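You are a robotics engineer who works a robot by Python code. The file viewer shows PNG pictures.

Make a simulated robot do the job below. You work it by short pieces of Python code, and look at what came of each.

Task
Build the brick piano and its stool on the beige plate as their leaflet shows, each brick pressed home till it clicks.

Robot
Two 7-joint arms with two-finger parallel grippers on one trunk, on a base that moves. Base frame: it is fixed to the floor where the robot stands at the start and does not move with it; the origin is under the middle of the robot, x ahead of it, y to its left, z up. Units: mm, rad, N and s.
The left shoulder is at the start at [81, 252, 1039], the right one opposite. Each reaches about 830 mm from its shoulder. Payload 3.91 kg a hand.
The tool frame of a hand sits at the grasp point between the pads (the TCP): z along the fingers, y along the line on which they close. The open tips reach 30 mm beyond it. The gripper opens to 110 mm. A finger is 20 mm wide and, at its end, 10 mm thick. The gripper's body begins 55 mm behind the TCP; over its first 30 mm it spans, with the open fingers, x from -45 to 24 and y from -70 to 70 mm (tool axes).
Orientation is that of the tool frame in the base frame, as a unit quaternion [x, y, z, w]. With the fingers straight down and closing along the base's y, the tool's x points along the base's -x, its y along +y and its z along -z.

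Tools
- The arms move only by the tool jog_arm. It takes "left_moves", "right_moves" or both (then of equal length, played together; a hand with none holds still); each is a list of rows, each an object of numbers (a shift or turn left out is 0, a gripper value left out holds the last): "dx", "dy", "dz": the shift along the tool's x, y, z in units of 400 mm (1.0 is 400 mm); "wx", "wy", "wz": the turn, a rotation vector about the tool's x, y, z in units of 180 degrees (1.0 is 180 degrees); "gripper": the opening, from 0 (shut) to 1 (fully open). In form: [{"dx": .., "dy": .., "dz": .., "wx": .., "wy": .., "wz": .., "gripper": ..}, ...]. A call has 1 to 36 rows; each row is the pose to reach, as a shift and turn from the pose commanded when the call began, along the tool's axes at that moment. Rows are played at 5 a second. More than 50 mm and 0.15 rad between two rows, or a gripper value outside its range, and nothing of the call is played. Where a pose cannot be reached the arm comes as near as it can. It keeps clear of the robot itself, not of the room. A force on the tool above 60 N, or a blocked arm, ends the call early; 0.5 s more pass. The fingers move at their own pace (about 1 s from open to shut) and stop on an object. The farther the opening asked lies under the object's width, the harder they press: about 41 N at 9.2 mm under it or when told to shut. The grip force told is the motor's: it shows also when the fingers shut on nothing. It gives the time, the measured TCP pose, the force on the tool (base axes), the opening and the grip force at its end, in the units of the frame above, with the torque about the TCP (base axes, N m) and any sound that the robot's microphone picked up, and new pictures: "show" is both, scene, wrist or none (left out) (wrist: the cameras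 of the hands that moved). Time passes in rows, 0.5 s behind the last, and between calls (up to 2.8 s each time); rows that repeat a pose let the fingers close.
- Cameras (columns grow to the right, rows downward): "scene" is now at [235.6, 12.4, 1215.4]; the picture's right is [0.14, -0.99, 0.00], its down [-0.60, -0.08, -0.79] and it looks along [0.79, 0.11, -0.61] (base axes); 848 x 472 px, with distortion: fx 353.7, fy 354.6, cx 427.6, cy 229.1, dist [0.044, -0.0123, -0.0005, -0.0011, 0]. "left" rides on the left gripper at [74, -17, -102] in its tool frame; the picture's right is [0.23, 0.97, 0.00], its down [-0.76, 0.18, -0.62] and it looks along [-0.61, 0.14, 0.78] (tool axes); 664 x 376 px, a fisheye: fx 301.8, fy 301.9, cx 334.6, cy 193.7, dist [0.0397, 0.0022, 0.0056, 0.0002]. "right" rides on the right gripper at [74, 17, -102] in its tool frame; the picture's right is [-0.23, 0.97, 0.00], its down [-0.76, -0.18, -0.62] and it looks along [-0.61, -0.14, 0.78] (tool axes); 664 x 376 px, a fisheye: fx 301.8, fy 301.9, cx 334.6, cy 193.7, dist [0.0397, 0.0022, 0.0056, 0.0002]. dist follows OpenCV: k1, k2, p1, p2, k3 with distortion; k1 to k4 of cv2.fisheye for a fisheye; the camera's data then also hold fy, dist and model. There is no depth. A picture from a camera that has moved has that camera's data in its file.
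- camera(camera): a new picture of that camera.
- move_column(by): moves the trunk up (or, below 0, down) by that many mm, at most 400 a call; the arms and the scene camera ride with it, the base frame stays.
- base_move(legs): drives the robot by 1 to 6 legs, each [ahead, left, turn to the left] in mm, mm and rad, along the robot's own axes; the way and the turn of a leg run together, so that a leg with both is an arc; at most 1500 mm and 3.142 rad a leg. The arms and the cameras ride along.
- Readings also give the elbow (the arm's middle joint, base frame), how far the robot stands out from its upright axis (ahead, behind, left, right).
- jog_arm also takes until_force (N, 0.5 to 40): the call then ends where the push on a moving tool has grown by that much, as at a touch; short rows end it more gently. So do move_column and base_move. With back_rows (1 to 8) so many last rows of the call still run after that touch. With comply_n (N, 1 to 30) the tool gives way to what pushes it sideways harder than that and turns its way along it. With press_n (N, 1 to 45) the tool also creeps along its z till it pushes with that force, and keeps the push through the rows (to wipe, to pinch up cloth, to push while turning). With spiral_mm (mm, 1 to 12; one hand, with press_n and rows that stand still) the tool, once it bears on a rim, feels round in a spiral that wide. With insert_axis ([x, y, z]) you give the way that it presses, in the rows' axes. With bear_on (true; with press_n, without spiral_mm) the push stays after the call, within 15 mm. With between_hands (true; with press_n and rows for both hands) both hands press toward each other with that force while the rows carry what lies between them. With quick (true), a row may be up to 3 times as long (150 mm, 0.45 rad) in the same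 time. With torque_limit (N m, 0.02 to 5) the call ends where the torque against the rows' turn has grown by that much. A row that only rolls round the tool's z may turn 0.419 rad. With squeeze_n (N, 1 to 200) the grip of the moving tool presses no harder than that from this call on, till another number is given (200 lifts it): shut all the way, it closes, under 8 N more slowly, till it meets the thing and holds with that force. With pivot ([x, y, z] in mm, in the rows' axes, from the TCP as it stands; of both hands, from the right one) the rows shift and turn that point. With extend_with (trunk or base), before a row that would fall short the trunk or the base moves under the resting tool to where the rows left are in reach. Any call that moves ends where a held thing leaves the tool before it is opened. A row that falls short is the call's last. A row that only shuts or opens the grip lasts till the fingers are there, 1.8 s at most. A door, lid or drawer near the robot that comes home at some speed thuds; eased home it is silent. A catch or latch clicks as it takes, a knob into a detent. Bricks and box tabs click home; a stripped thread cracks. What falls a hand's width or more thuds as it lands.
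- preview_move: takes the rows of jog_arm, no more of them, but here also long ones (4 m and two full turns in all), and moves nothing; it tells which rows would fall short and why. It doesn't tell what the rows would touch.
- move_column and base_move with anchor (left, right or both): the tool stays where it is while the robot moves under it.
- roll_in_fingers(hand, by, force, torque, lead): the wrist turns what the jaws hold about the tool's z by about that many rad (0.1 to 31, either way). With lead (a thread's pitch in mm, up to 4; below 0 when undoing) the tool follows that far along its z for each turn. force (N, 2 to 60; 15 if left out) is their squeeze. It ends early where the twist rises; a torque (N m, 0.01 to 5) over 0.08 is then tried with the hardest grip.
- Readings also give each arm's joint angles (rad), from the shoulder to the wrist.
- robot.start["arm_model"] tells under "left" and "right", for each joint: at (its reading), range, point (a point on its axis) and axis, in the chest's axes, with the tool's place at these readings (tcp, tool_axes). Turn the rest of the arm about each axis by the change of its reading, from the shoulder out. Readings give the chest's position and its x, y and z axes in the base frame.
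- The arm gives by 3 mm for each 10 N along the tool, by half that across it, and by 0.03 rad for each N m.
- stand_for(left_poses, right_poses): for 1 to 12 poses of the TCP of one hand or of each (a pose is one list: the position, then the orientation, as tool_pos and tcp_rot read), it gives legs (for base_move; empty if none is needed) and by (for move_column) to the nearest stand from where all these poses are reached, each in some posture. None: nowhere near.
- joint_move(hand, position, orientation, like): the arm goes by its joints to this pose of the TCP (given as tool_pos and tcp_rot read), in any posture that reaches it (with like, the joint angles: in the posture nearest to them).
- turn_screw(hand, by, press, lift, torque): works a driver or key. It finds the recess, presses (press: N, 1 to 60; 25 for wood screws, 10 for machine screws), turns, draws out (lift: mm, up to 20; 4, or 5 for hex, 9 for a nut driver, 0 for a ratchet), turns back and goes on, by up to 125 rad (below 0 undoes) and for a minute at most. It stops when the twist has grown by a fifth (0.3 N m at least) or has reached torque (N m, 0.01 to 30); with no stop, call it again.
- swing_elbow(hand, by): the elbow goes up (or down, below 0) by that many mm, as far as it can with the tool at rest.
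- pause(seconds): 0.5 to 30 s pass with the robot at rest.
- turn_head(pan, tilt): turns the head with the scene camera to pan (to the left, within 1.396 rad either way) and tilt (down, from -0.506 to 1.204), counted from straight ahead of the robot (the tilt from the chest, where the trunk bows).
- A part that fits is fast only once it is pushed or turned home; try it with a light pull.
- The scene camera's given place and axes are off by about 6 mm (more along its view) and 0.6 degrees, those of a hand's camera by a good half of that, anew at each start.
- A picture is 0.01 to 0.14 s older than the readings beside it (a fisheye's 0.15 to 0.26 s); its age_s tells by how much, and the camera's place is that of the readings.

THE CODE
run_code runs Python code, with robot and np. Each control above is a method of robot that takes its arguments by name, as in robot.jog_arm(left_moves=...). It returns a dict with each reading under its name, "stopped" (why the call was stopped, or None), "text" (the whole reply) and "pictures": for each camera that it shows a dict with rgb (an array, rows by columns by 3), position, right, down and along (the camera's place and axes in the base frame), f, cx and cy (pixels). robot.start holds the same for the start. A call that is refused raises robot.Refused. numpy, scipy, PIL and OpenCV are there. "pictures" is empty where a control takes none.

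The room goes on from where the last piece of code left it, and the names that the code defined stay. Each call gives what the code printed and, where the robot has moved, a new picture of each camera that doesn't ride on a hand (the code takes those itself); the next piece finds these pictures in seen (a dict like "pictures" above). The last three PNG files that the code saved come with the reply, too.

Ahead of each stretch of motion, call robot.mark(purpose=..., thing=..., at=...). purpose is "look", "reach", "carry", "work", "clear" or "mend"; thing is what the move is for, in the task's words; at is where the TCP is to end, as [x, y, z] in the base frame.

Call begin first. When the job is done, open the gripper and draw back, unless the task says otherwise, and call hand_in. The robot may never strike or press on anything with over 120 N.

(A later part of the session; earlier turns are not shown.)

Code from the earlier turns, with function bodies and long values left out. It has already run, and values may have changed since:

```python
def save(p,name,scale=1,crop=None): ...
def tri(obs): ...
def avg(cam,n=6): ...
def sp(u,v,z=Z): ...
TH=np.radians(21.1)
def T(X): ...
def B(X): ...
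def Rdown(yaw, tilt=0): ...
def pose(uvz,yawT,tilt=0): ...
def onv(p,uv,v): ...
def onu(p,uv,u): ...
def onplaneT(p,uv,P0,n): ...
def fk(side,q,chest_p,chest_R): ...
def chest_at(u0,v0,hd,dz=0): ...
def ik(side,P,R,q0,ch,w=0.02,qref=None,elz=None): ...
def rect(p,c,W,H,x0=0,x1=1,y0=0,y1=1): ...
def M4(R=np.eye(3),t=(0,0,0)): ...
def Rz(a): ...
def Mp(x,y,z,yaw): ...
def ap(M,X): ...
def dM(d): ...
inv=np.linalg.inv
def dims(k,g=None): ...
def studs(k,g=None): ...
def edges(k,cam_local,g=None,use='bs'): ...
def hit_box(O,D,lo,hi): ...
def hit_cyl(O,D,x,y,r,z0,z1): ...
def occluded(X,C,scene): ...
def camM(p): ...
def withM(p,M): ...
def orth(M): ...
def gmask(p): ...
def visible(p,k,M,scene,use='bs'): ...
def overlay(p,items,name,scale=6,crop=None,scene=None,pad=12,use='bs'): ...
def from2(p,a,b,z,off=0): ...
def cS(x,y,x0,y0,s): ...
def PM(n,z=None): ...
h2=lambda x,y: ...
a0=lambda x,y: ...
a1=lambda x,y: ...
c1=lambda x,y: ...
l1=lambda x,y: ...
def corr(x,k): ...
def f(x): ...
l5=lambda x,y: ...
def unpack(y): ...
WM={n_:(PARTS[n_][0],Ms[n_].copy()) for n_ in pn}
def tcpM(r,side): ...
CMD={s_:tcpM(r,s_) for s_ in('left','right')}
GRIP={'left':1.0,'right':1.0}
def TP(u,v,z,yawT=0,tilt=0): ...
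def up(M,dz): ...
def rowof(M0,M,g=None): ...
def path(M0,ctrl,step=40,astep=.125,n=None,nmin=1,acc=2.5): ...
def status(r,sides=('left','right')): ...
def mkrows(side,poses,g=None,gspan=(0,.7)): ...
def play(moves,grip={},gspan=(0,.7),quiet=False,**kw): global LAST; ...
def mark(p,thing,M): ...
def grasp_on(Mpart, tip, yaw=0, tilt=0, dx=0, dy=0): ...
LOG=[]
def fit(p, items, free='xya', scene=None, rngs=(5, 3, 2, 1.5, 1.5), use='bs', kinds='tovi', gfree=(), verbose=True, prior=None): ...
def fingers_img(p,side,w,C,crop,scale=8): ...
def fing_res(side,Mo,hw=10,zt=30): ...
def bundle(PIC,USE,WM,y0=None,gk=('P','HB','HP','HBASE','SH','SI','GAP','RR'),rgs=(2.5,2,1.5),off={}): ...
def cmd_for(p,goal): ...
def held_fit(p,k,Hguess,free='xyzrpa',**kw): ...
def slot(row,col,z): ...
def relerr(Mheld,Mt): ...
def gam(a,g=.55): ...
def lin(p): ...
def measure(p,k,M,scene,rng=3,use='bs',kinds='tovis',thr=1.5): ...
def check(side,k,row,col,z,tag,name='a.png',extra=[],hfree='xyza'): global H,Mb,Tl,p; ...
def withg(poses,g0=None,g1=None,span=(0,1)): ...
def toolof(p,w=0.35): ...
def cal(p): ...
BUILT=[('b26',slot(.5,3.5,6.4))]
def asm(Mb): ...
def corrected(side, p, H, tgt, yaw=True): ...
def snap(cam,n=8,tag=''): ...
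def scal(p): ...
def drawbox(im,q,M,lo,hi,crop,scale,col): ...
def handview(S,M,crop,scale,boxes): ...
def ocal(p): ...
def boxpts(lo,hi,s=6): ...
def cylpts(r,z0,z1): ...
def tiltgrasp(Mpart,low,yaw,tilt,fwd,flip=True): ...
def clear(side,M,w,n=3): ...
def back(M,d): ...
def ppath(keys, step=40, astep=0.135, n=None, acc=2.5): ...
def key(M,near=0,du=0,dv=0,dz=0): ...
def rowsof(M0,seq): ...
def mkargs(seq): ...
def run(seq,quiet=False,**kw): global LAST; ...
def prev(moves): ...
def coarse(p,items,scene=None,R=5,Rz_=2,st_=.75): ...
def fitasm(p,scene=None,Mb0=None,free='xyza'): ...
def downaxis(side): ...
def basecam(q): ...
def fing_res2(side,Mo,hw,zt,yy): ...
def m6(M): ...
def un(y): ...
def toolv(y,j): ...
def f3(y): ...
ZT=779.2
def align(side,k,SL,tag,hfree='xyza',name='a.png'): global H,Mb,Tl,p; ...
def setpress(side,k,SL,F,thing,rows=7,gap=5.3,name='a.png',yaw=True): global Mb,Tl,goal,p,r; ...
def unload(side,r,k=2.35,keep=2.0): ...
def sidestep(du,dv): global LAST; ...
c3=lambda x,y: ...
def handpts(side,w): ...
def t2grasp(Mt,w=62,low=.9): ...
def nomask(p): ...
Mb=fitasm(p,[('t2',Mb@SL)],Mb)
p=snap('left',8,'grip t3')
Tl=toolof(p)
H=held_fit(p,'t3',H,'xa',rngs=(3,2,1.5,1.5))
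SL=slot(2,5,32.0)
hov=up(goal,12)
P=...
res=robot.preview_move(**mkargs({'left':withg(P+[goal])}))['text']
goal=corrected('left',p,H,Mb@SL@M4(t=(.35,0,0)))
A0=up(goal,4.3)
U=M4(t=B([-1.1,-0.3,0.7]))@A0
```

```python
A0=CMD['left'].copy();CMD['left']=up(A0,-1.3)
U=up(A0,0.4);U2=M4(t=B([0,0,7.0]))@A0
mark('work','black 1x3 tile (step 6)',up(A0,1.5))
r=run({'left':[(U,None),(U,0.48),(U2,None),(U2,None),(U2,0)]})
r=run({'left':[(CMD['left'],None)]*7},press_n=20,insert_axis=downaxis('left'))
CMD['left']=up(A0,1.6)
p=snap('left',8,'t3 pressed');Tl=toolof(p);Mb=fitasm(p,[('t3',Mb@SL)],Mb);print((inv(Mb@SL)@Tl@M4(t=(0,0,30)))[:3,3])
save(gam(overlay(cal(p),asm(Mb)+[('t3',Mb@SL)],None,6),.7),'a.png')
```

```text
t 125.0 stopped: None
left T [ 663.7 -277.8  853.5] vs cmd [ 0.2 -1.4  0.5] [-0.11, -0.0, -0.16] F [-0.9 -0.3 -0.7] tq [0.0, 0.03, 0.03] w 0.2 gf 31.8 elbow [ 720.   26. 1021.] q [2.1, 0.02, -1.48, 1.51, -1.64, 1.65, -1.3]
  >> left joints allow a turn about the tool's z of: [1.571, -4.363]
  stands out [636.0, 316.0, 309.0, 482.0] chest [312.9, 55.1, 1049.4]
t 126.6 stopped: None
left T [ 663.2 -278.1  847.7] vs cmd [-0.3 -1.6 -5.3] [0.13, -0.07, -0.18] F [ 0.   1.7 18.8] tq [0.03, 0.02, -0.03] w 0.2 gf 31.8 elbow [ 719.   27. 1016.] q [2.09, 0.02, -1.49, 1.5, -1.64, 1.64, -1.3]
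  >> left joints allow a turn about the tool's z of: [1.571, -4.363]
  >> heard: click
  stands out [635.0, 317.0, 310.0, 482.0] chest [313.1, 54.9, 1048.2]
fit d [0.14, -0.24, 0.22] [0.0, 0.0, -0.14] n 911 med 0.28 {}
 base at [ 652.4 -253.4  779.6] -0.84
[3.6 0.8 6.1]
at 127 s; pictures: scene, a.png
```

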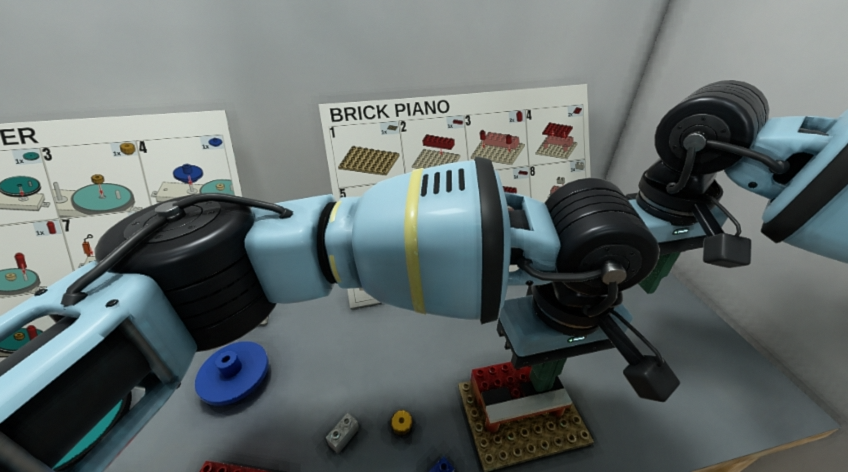

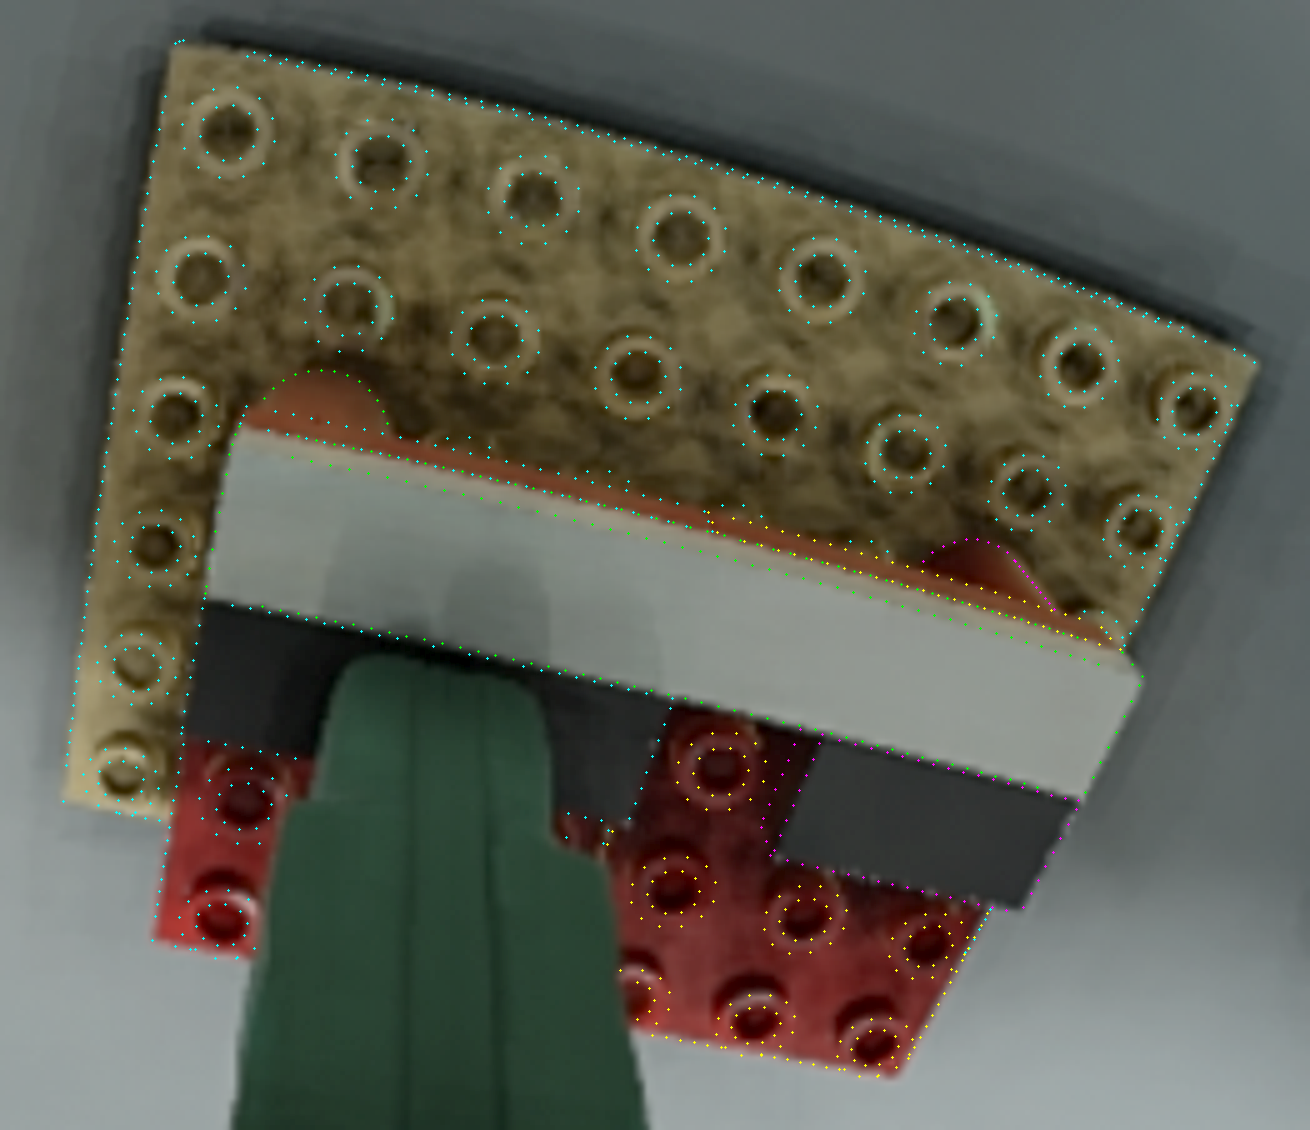

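```python
import inspect
names=['T','B','TP','up','back','M4','Mp','inv','slot','grasp_on','key','ppath','path','withg','run','prev','mark','clear','downaxis','unload','snap','cal','toolof','cmd_for','coarse','fit','held_fit','fitasm','asm','relerr','overlay','save','gam','nomask','corrected','align','setpress']
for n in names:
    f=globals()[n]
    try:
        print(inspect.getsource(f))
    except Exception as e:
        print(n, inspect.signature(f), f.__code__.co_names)
print(BUILT and [b[0] for b in BUILT])
print({k:(v[0],np.round(T(v[1][:3,3]),1)) for k,v in WM.items()})
print(GRIP)
```

```text
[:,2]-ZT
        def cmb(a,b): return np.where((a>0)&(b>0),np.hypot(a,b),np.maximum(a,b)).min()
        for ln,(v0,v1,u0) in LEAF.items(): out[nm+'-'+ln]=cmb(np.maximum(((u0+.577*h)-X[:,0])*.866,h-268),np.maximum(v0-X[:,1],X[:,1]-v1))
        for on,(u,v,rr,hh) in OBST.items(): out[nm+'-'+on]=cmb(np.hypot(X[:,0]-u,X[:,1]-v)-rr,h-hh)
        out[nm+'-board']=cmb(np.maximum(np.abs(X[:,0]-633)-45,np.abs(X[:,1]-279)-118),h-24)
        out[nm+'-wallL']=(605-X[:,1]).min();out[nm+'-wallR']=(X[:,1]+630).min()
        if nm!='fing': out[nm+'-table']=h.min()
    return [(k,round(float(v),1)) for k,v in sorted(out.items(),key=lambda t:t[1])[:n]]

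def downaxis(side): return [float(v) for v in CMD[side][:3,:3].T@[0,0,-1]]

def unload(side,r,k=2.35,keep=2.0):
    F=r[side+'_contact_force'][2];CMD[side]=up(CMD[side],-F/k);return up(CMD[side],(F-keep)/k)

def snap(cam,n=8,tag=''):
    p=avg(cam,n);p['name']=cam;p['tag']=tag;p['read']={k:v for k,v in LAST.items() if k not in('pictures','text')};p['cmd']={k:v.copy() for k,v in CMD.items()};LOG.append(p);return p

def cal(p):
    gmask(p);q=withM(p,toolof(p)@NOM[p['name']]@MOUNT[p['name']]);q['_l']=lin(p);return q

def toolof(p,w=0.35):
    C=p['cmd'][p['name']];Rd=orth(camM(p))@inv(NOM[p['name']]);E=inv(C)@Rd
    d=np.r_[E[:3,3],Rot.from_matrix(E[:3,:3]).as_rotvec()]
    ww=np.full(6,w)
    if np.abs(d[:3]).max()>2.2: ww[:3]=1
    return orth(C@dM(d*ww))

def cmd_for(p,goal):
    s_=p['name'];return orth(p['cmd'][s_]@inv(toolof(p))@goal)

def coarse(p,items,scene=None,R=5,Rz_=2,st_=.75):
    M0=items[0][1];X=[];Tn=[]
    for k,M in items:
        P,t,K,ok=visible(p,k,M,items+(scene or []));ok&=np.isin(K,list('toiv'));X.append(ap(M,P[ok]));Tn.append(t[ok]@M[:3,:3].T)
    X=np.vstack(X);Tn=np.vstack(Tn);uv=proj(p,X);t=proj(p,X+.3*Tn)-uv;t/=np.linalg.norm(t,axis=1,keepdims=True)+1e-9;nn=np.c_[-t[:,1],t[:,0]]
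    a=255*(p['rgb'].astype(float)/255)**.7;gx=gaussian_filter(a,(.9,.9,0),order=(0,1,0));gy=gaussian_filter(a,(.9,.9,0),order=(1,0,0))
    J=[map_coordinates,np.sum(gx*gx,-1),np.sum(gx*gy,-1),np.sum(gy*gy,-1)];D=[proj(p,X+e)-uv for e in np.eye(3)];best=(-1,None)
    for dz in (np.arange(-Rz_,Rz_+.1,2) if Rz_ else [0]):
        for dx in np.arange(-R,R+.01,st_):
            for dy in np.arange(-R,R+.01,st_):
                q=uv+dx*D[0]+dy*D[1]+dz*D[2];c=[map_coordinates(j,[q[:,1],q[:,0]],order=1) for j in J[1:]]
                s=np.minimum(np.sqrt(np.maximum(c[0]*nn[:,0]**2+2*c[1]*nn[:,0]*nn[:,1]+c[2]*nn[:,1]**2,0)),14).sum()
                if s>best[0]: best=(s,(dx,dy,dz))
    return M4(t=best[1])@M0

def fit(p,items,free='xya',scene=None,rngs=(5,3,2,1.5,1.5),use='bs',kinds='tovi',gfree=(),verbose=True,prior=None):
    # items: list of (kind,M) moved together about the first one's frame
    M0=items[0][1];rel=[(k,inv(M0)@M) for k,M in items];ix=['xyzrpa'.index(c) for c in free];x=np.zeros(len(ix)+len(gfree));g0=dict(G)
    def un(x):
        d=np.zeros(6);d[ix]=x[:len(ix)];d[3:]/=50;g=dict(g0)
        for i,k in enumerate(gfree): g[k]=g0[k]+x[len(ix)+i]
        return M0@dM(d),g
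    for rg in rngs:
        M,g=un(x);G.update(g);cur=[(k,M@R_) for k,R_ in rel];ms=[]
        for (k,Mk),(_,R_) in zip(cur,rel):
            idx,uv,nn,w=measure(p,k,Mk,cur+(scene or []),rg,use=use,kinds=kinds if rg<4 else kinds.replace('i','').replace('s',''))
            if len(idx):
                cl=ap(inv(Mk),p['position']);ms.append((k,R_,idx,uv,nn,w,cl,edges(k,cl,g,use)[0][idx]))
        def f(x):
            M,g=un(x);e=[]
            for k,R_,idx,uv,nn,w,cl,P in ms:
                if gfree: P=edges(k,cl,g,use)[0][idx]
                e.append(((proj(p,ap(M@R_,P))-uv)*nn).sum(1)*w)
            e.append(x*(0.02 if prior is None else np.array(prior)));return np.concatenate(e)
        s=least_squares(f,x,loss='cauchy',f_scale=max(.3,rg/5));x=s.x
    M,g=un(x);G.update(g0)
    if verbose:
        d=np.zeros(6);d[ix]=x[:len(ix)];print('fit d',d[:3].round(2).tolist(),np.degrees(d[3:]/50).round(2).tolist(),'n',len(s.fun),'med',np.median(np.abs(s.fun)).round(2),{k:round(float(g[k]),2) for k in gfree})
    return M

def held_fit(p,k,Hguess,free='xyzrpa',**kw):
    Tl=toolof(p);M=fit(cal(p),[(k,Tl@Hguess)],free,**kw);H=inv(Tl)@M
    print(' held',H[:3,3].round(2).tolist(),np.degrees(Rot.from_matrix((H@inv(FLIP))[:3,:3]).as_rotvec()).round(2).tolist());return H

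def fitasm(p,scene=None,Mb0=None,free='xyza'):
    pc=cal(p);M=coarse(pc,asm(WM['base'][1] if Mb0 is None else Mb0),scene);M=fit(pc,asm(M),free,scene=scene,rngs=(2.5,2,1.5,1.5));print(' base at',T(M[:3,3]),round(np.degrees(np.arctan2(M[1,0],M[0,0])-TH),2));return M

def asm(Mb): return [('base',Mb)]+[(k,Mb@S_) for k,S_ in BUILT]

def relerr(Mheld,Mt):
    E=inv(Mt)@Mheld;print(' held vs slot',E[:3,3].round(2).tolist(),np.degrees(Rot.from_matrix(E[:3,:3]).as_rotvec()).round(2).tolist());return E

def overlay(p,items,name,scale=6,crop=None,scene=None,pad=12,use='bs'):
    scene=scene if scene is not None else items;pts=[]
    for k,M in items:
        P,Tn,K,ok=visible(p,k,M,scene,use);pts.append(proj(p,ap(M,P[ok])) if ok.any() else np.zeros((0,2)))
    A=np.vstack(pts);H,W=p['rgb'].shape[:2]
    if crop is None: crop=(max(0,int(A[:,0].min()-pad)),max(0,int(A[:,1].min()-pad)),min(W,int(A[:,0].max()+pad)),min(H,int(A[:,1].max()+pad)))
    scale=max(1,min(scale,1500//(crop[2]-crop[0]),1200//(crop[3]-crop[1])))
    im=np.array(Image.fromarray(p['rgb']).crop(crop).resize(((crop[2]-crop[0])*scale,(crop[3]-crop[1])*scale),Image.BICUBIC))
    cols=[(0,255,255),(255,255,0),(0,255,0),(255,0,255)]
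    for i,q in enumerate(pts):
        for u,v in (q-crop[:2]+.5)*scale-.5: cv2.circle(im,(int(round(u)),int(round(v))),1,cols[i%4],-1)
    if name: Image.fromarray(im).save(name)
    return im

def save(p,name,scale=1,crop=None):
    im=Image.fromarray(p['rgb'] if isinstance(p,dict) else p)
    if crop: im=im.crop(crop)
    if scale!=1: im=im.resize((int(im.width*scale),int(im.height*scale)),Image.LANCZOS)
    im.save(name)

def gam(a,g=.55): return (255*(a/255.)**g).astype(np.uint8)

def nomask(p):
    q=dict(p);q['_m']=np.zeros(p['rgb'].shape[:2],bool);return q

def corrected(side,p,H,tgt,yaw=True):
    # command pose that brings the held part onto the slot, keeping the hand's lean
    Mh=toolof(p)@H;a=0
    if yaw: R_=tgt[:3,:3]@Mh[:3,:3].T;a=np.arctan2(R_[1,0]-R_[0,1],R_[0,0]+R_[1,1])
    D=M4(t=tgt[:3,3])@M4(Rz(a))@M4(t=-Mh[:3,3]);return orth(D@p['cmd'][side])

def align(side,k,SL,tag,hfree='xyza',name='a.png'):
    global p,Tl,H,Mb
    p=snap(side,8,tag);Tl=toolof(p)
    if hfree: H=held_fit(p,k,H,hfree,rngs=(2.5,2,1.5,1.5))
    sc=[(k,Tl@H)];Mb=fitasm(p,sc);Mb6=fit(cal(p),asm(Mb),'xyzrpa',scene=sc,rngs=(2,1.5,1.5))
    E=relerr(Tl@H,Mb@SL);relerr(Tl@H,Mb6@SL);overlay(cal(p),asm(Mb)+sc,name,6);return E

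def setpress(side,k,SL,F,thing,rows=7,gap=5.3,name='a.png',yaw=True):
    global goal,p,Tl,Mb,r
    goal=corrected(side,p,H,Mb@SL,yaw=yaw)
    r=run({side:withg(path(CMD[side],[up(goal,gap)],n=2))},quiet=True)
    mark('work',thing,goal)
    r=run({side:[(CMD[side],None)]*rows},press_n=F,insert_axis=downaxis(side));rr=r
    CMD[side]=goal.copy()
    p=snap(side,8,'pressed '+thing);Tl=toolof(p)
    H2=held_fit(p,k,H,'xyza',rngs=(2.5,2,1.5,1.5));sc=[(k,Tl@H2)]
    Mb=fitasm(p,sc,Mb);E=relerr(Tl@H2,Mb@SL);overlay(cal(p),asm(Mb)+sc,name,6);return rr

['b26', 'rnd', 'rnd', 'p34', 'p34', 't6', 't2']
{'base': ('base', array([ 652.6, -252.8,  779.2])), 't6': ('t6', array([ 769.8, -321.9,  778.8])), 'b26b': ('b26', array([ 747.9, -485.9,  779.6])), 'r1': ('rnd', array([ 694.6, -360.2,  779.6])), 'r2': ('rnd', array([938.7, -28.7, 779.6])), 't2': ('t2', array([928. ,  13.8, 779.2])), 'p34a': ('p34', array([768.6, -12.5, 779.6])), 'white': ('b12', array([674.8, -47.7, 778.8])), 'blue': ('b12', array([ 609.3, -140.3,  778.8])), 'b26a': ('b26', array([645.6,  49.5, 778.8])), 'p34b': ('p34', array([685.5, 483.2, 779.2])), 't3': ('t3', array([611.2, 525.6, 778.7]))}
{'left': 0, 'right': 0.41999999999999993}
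at 127 s; pictures: none, as the robot has not moved
```

```python
if BUILT[-1][0]!='t3': BUILT.append(('t3',slot(2,5,32.0)))
WM['base']=('base',Mp(*B([652.6,-253.4,0])[:2],ZT,TH+np.radians(-.75)))
ps=robot.camera(camera='scene')['pictures']['scene']
save(ps,'s.png',1.8)
print(key(CMD['left']),key(CMD['right']))
print([ (p_['tag'],p_['name']) for p_ in LOG])
```

```text
[np.float64(663.5174833519435), np.float64(-276.4794789366695), np.float64(847.636254065059), np.float64(-0.40982025344627004), np.float64(-163.02080706320814), np.float64(0.2393143670600941)] [np.float64(729.9999999999999), np.float64(-425.0), np.float64(895.0), np.float64(0.0), np.float64(0.0), np.float64(0.0)]
[('hover b26b', 'right'), ('grip b26b', 'right'), ('hover1', 'right'), ('low1', 'right'), ('pressed1', 'right'), ('pressed2', 'right'), ('hover r1', 'right'), ('grip r1', 'right'), ('hover leg1', 'right'), ('hover leg1 settled', 'right'), ('leg1 pressed', 'right'), ('leg1 pressed2', 'right'), ('leg1 loosened', 'right'), ('leg1 pressed3', 'right'), ('leg1 open', 'right'), ('leg1 topped', 'right'), ('s2', 'scene'), ('pre r2', 'left'), ('grip r2', 'left'), ('hover leg2', 'left'), ('leg2 pressed', 'left'), ('hover p34a', 'left'), ('grip p34a', 'left'), ('hover p34 place1', 'left'), ('pressed red 3x4 plate (step 4)', 'left'), ('hover p34b', 'left'), ('grip p34b', 'left'), ('hover p34 place2', 'left'), ('pressed second red 3x4 plate (step 4)', 'left'), ('pre t2', 'left'), ('hover t6', 'right'), ('grip t6', 'right'), ('hover t6 place', 'right'), ('pressed white 1x6 tile (step 5)', 'right'), ('pre t2 b', 'left'), ('at t2', 'left'), ('grip t2', 'left'), ('hover t2 place', 'left'), ('t2 set', 'left'), ('t2 before press', 'left'), ('t2 pressed', 'left'), ('hover t3', 'left'), ('at t3', 'left'), ('grip t3',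 'left'), ('hover t3 place', 'left'), ('t3 set', 'left'), ('t3 set2', 'left'), ('t3 pressed', 'left')]
at 127 s; pictures: s.png
```

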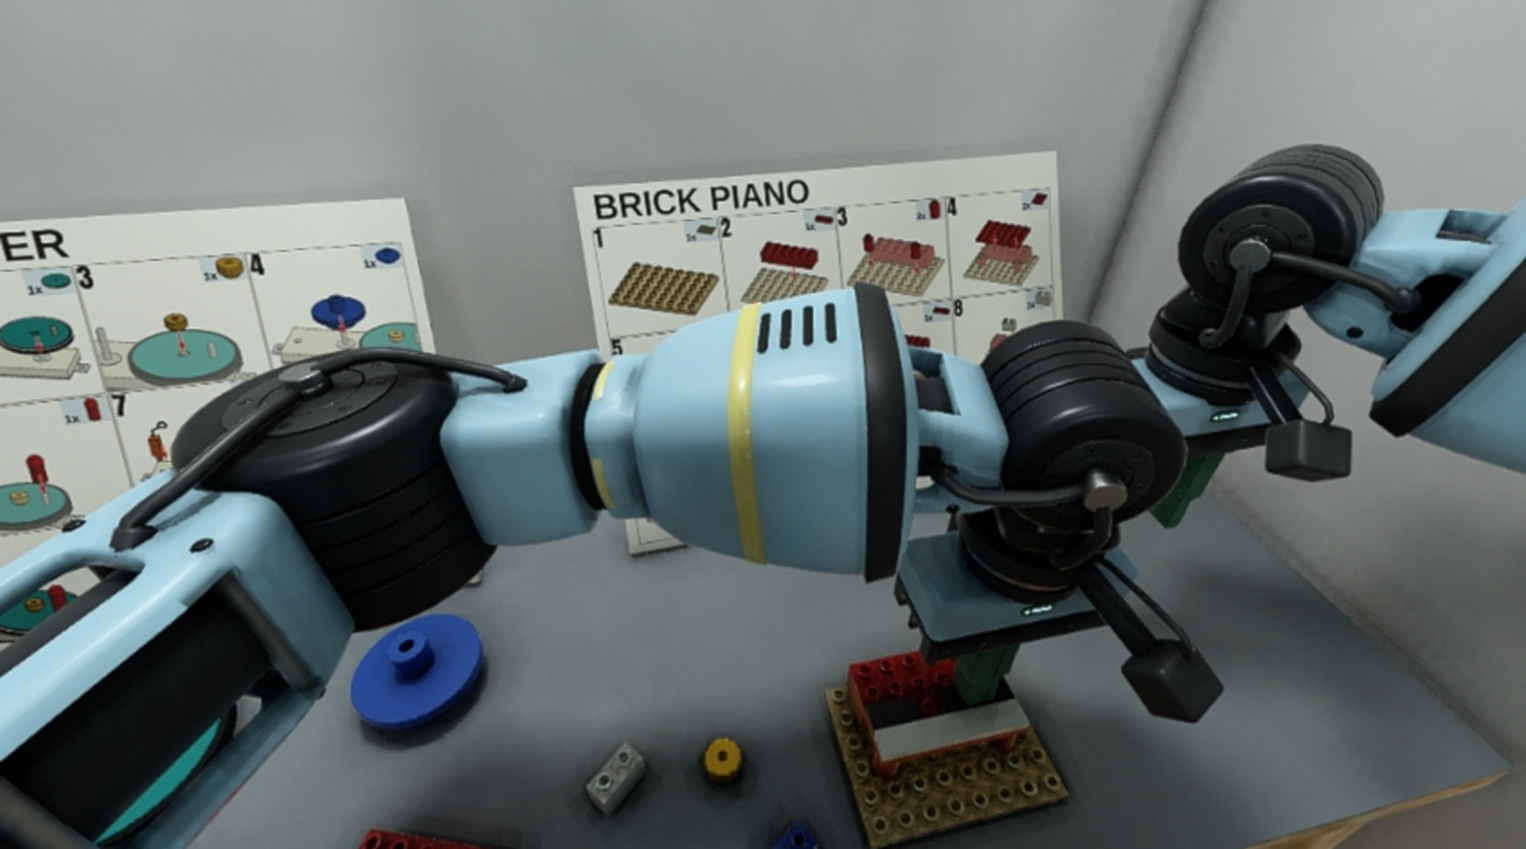

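```python
act=CMD['left'].copy()
CMD['left']=up(act,-18.8/2.3)
Mpart=WM['b26a'][1]
g=grasp_on(Mpart,7.5);hov=up(g,29)
print(np.round(key(g),1))
st=up(act,5)
P=[st]+ppath([key(st),key(st,dz=38),key(hov,dz=48),key(hov)])
prev({'left':P})
for M in P[::2]+[P[-1]]: print(np.round(key(M)[:4],1),clear('left',M,110))
print(clear('left',g,110))
```

```text
[645.6  49.5 816.3 -22.2   0.    0. ]
12 rows; every row is in reach
[ 663.5 -276.5  852.6   -0.4] [('fing-yel', 84.8), ('body-table', 128.3), ('conn-peg', 129.7)]
[ 661.6 -241.3  880.    -2.8] [('fing-yel', 70.5), ('fing-peg', 137.1), ('body-yel', 148.7)]
[ 657.2 -162.7  890.5   -8. ] [('fing-yel', 64.2), ('body-yel', 149.2), ('fing-peg', 152.4)]
[652.9 -83.2 891.8 -13.3] [('fing-yel', 67.5), ('fing-bgear', 108.3), ('fing-bhub', 130.2)]
[648.5  -4.2 884.1 -18.6] [('fing-bgear', 70.4), ('fing-yel', 72.8), ('fing-bhub', 88.6)]
[645.6  48.3 853.1 -22.1] [('fing-board', 52.6), ('fing-bgear', 54.5), ('fing-bhub', 84.1)]
[645.6  49.5 845.3 -22.2] [('fing-board', 49.1), ('fing-bgear', 53.0), ('fing-bhub', 84.4)]
[('fing-board', 43.7), ('fing-bgear', 52.1), ('body-bgear', 75.5)]
at 127 s; pictures: scene
```

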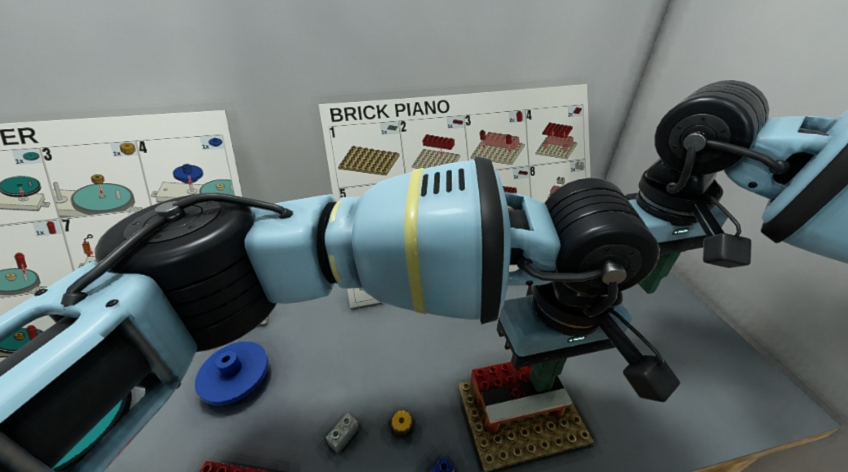

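```python
st=up(act,6)
P=[st]+ppath([key(st),key(st,dz=40),key(hov,dz=48),key(hov)])
mark('reach','second red 2x6 brick (step 7)',g)
r=run({'left':withg(P,0,1.0,(.2,.85))+[(hov,None)]*2})
p=snap('left',8,'hover b26a');pc=cal(p)
M=coarse(pc,[('b26',Mpart)],R=6,Rz_=0);M=fit(pc,[('b26',M)],'xyza',rngs=(3,2,1.5,1.5))
print(T(M[:3,3]),np.degrees(np.arctan2(M[1,0],M[0,0])-TH))
overlay(pc,[('b26',M)],'a.png',5);save(p,'b.png',2)
```

```text
t 129.8 stopped: None
left T [645.7  49.5 844.6] vs cmd [ 0.1  0.  -0.7] [-0.34, 0.0, 0.2] F [-0.8  0.2 -0.8] tq [0.0, 0.02, 0.01] w 109.3 gf 0.1 elbow [ 697.  353. 1008.] q [1.96, 1.03, -1.36, 2.51, -1.6, 1.68, -1.7]
  >> left joints allow a turn about the tool's z of: [1.222, -4.712]
  stands out [636.0, 316.0, 590.0, 483.0] chest [314.3, 54.9, 1048.2]
fit d [-0.76, -0.38, 1.1] [0.0, 0.0, 0.19] n 314 med 0.18 {}
[644.4  48.7 779.9] -21.964985729838386
at 130 s; pictures: scene, a.png, b.png
```

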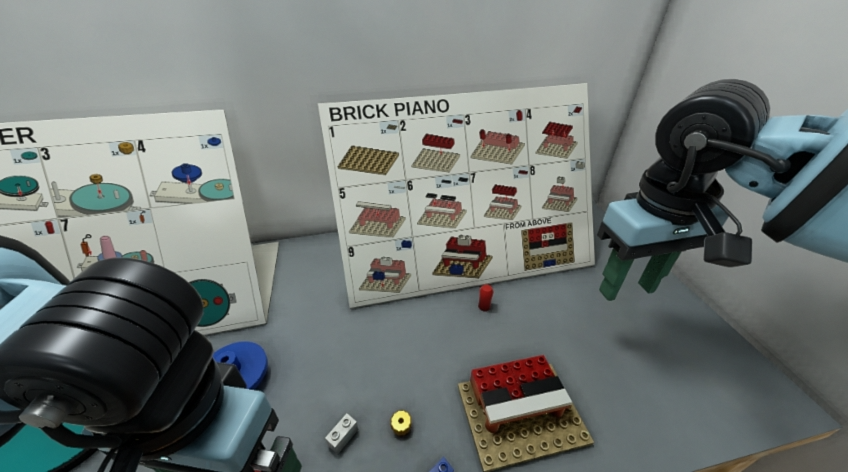

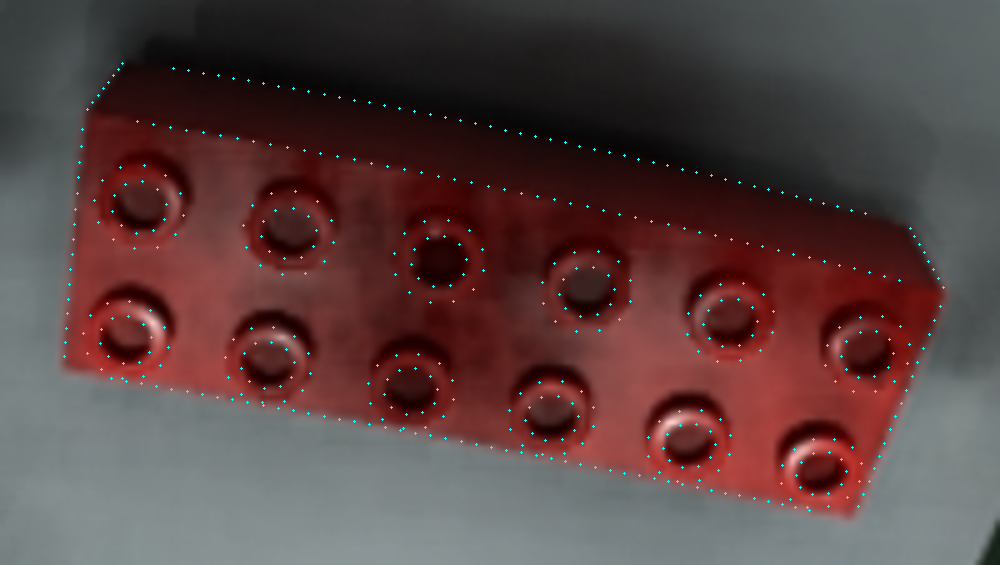

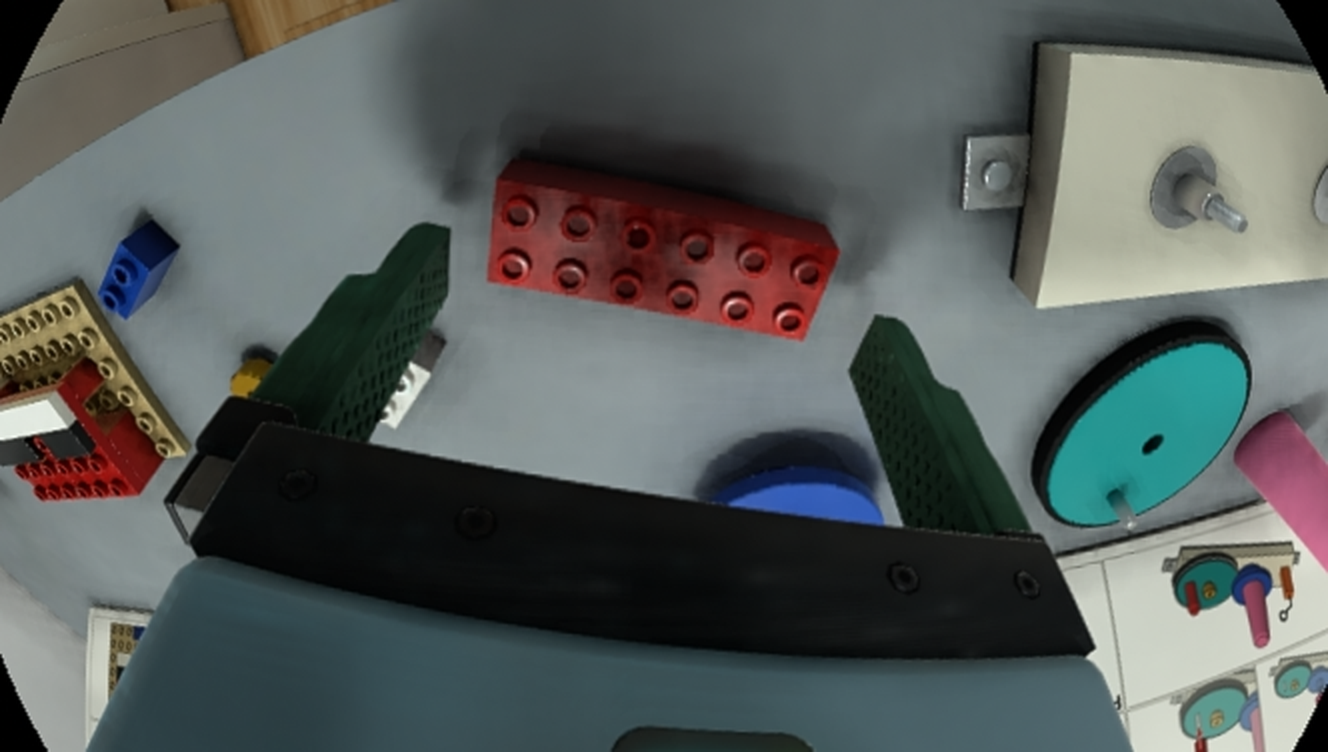

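```python
Mpart=M;WM['b26a']=('b26',M);php=p
ps=snap('scene',12,'s3')
save(ps,'a.png',7,(420,155,600,290))
save(ps,'b.png',7,(340,190,500,305))
save(ps,'c.png',6,(310,340,610,472))
```

```text
at 130 s; pictures: a.png, b.png, c.png
```

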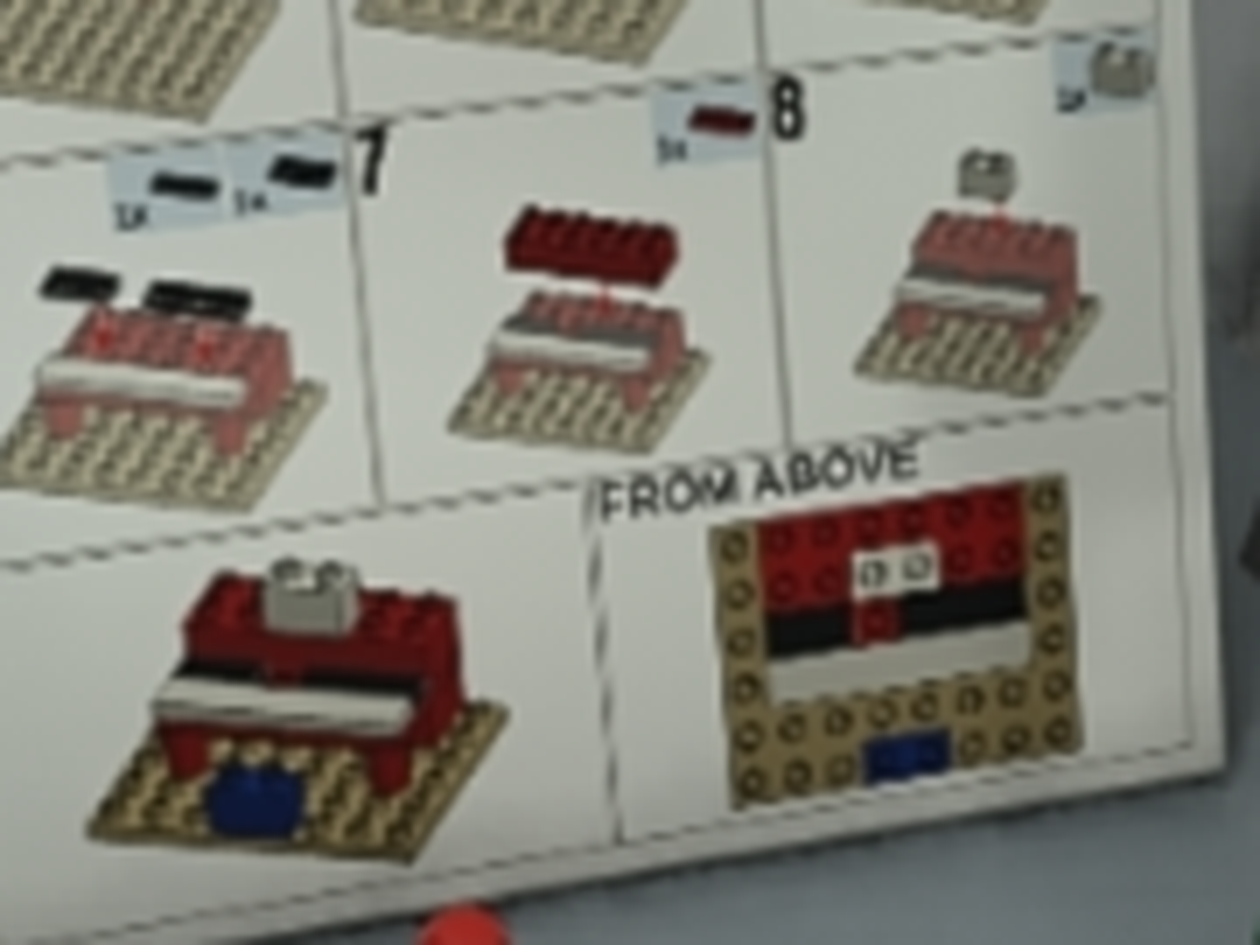

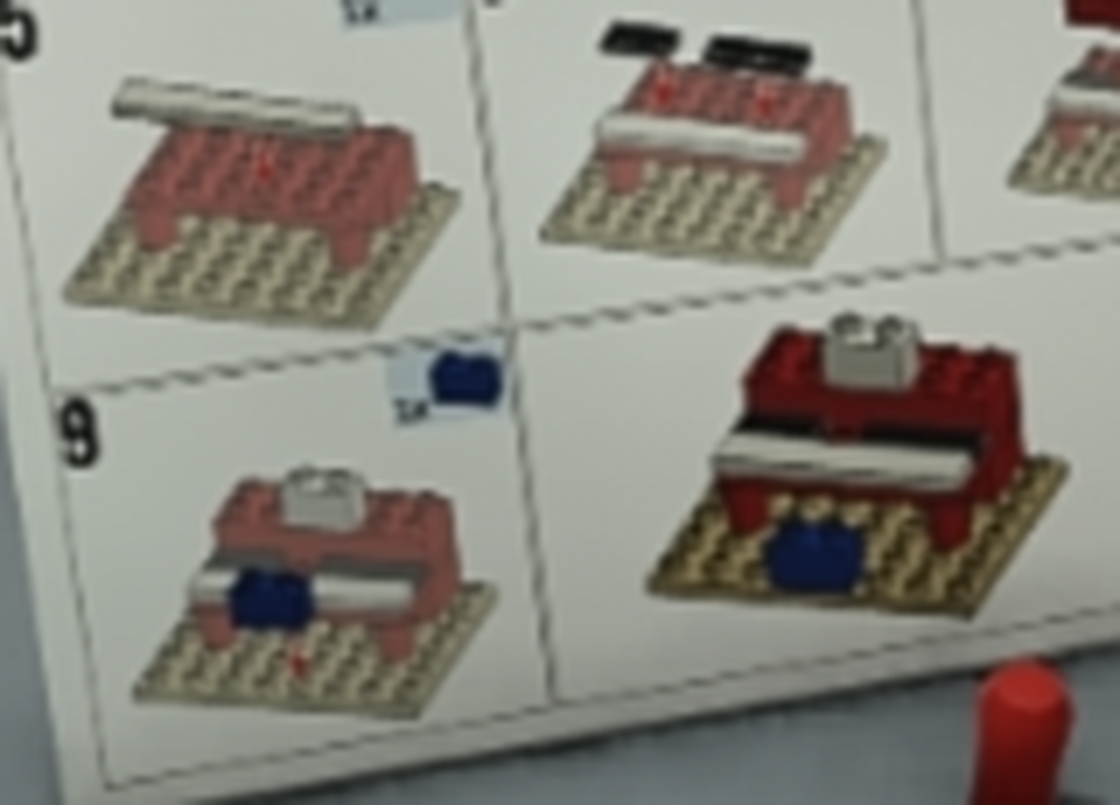

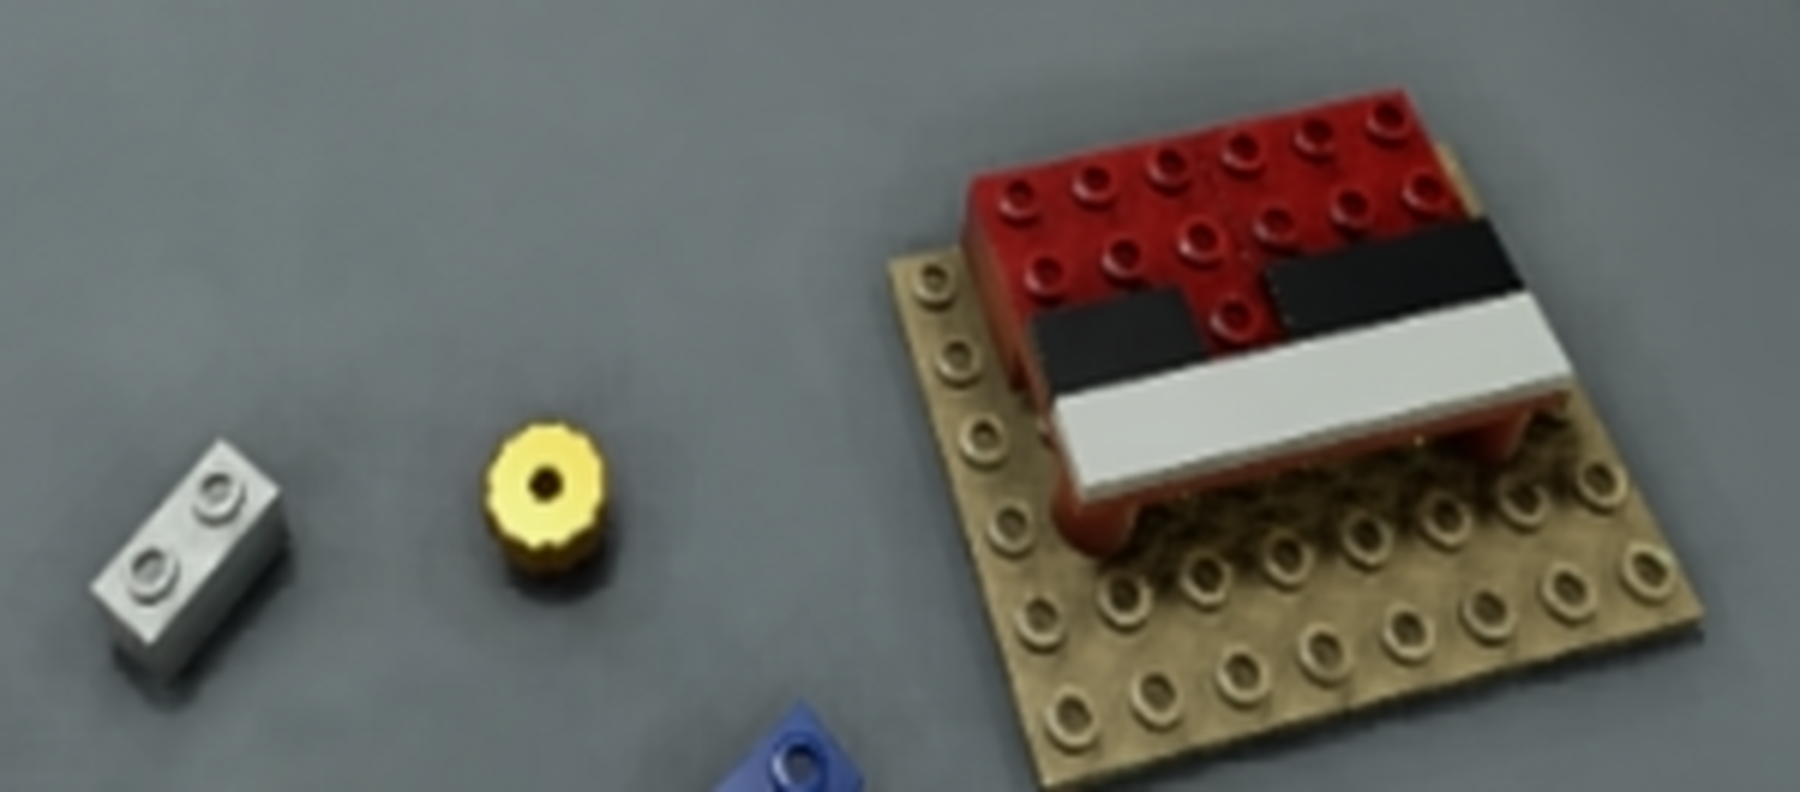

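```python
p=php
g=cmd_for(p,grasp_on(Mpart,7.0))
print(np.round(key(g),1))
mark('reach','second red 2x6 brick (step 7)',g)
r=run({'left':withg(path(CMD['left'],[up(g,14),g],n=3))+[(g,None),(g,0)]})
p=snap('left',8,'grip b26a')
Hg=inv(toolof(p))@Mpart;print(Hg[:3,3].round(2))
H=held_fit(p,'b26',Hg,'xyza',rngs=(3,2,1.5,1.5));H6=held_fit(p,'b26',H,'xyzrpa',rngs=(2,1.5,1.5))
overlay(cal(p),[('b26',toolof(p)@H)],'a.png',5)
```

```text
[ 643.7   48.9  816.5  -21.9 -130.6    0.2]
t 131.6 stopped: None
left T [644.2  47.2 815.8] vs cmd [ 0.4 -1.8 -0.7] [0.2, -0.05, -0.26] F [-0.2 -1.2 -0.2] tq [-0.02, 0.01, 0.04] w 94.3 gf 40.5 elbow [692. 356. 990.] q [1.89, 1.04, -1.41, 2.51, -1.71, 1.63, -1.7]
  >> left joints allow a turn about the tool's z of: [1.222, -4.712]
  stands out [636.0, 316.0, 590.0, 483.0] chest [314.3, 54.9, 1048.2]
[-0.3  0.3 36.5]
fit d [-0.17, -0.13, 0.27] [0.0, 0.0, -0.16] n 293 med 0.21 {}
 held [-0.18, 0.18, 36.22] [-0.22, -0.02, 0.27]
fit d [0.04, 0.04, -0.03] [0.17, -0.07, 0.09] n 295 med 0.2 {}
 held [-0.22, 0.23, 36.25] [-0.38, -0.09, 0.18]
at 132 s; pictures: scene, a.png
```

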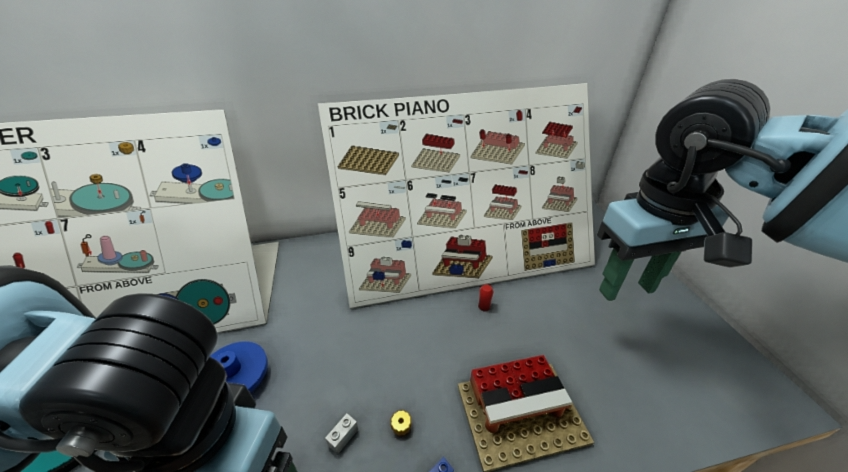

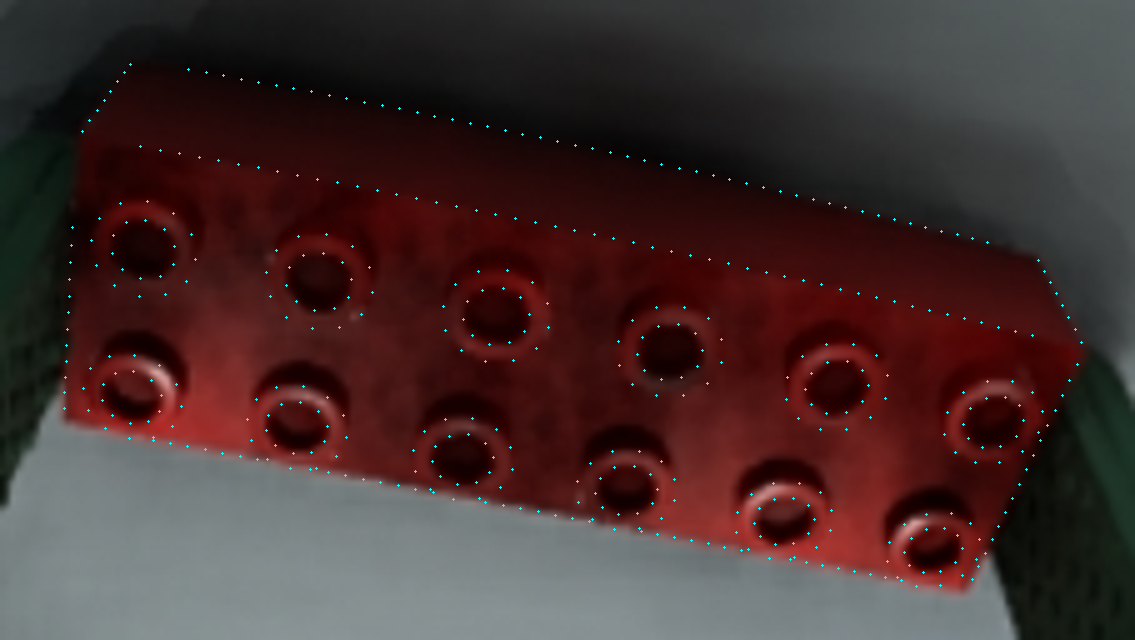

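```python
SL=slot(.5,3.5,32.0)
goal=cmd_for(p,WM['base'][1]@SL@inv(H))
kg=key(goal);goal=TP(kg[0],kg[1],kg[2],kg[3])
hov=up(goal,12)
P=ppath([key(CMD['left']),key(CMD['left'],dz=62),key(hov,dz=32),key(hov)])
prev({'left':P})
for M in P: 
    Mh=M@H;print(np.round(key(M)[:4],1),'bottom h',round(Mh[2,3]-ZT,1),clear('left',M,96,2))
```

```text
11 rows; every row is in reach
[644.1  46.4 831.5 -21.8] bottom h 16.1 [('fing-bgear', 54.7), ('fing-board', 57.1)]
[646.5  27.8 855.  -20.4] bottom h 39.6 [('fing-bgear', 54.8), ('fing-board', 78.5)]
[651.1  -6.5 871.1 -18. ] bottom h 55.7 [('fing-yel', 63.7), ('fing-bgear', 64.7)]
[655.9 -43.5 879.4 -15.4] bottom h 63.9 [('fing-yel', 54.4), ('fing-bgear', 81.5)]
[660.9 -81.2 883.6 -12.7] bottom h 68.2 [('fing-yel', 57.5), ('fing-bgear', 103.8)]
[ 665.9 -119.1  885.4  -10.1] bottom h 70.0 [('fing-yel', 66.9), ('fing-bgear', 130.5)]
[ 670.9 -157.   885.8   -7.4] bottom h 70.4 [('fing-yel', 59.5), ('fing-peg', 140.9)]
[ 675.9 -194.9  884.1   -4.7] bottom h 68.7 [('fing-yel', 58.1), ('fing-peg', 124.2)]
[ 680.8 -232.2  877.8   -2.1] bottom h 62.4 [('fing-yel', 67.1), ('fing-peg', 114.7)]
[ 683.4 -251.5  866.3   -0.7] bottom h 50.9 [('fing-yel', 74.2), ('fing-peg', 112.6)]
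[ 683.7 -253.7  859.1   -0.6] bottom h 43.7 [('fing-yel', 72.6), ('fing-peg', 112.3)]
at 132 s; pictures: scene
```

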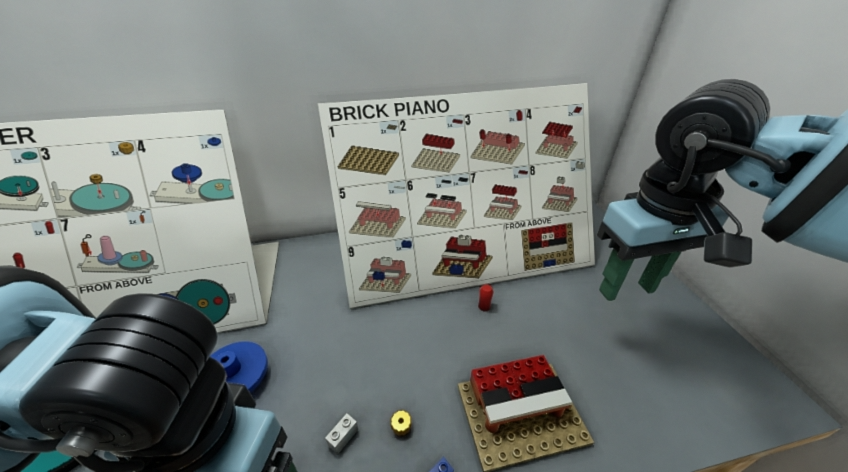

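```python
mark('carry','second red 2x6 brick (step 7)',goal)
r=run({'left':withg(P)+[(hov,None)]*2})
E=align('left','b26',SL,'hover b26a place')
save(p,'b.png',2)
```

```text
t 134.3 stopped: None
left T [ 683.6 -254.8  857.8] vs cmd [-0.1 -1.1 -1.3] [-0.28, -0.4, 0.03] F [-0.4 -0.4 -0.6] tq [-0.04, -0.02, -0.02] w 94.3 gf 40.6 elbow [ 732.   48. 1013.] q [2.08, 0.09, -1.45, 1.56, -1.66, 1.69, -1.33]
  >> left joints allow a turn about the tool's z of: [1.571, -4.363]
  stands out [636.0, 316.0, 319.0, 482.0] chest [314.3, 54.0, 1049.5]
fit d [0.09, 0.02, -0.04] [0.0, 0.0, -0.05] n 273 med 0.2 {}
 held [-0.27, 0.21, 36.27] [-0.22, -0.02, 0.32]
fit d [0.31, -0.07, -0.7] [0.0, 0.0, 0.11] n 618 med 0.28 {}
 base at [ 652.3 -253.8  780.5] -0.64
fit d [-0.35, -0.02, -0.14] [-0.2, 0.67, -0.06] n 624 med 0.2 {}
 held vs slot [-0.3, 0.46, 10.38] [0.27, -0.18, -0.27]
 held vs slot [-0.46, 0.37, 10.9] [0.47, -0.85, -0.21]
at 134 s; pictures: scene, a.png, b.png
```

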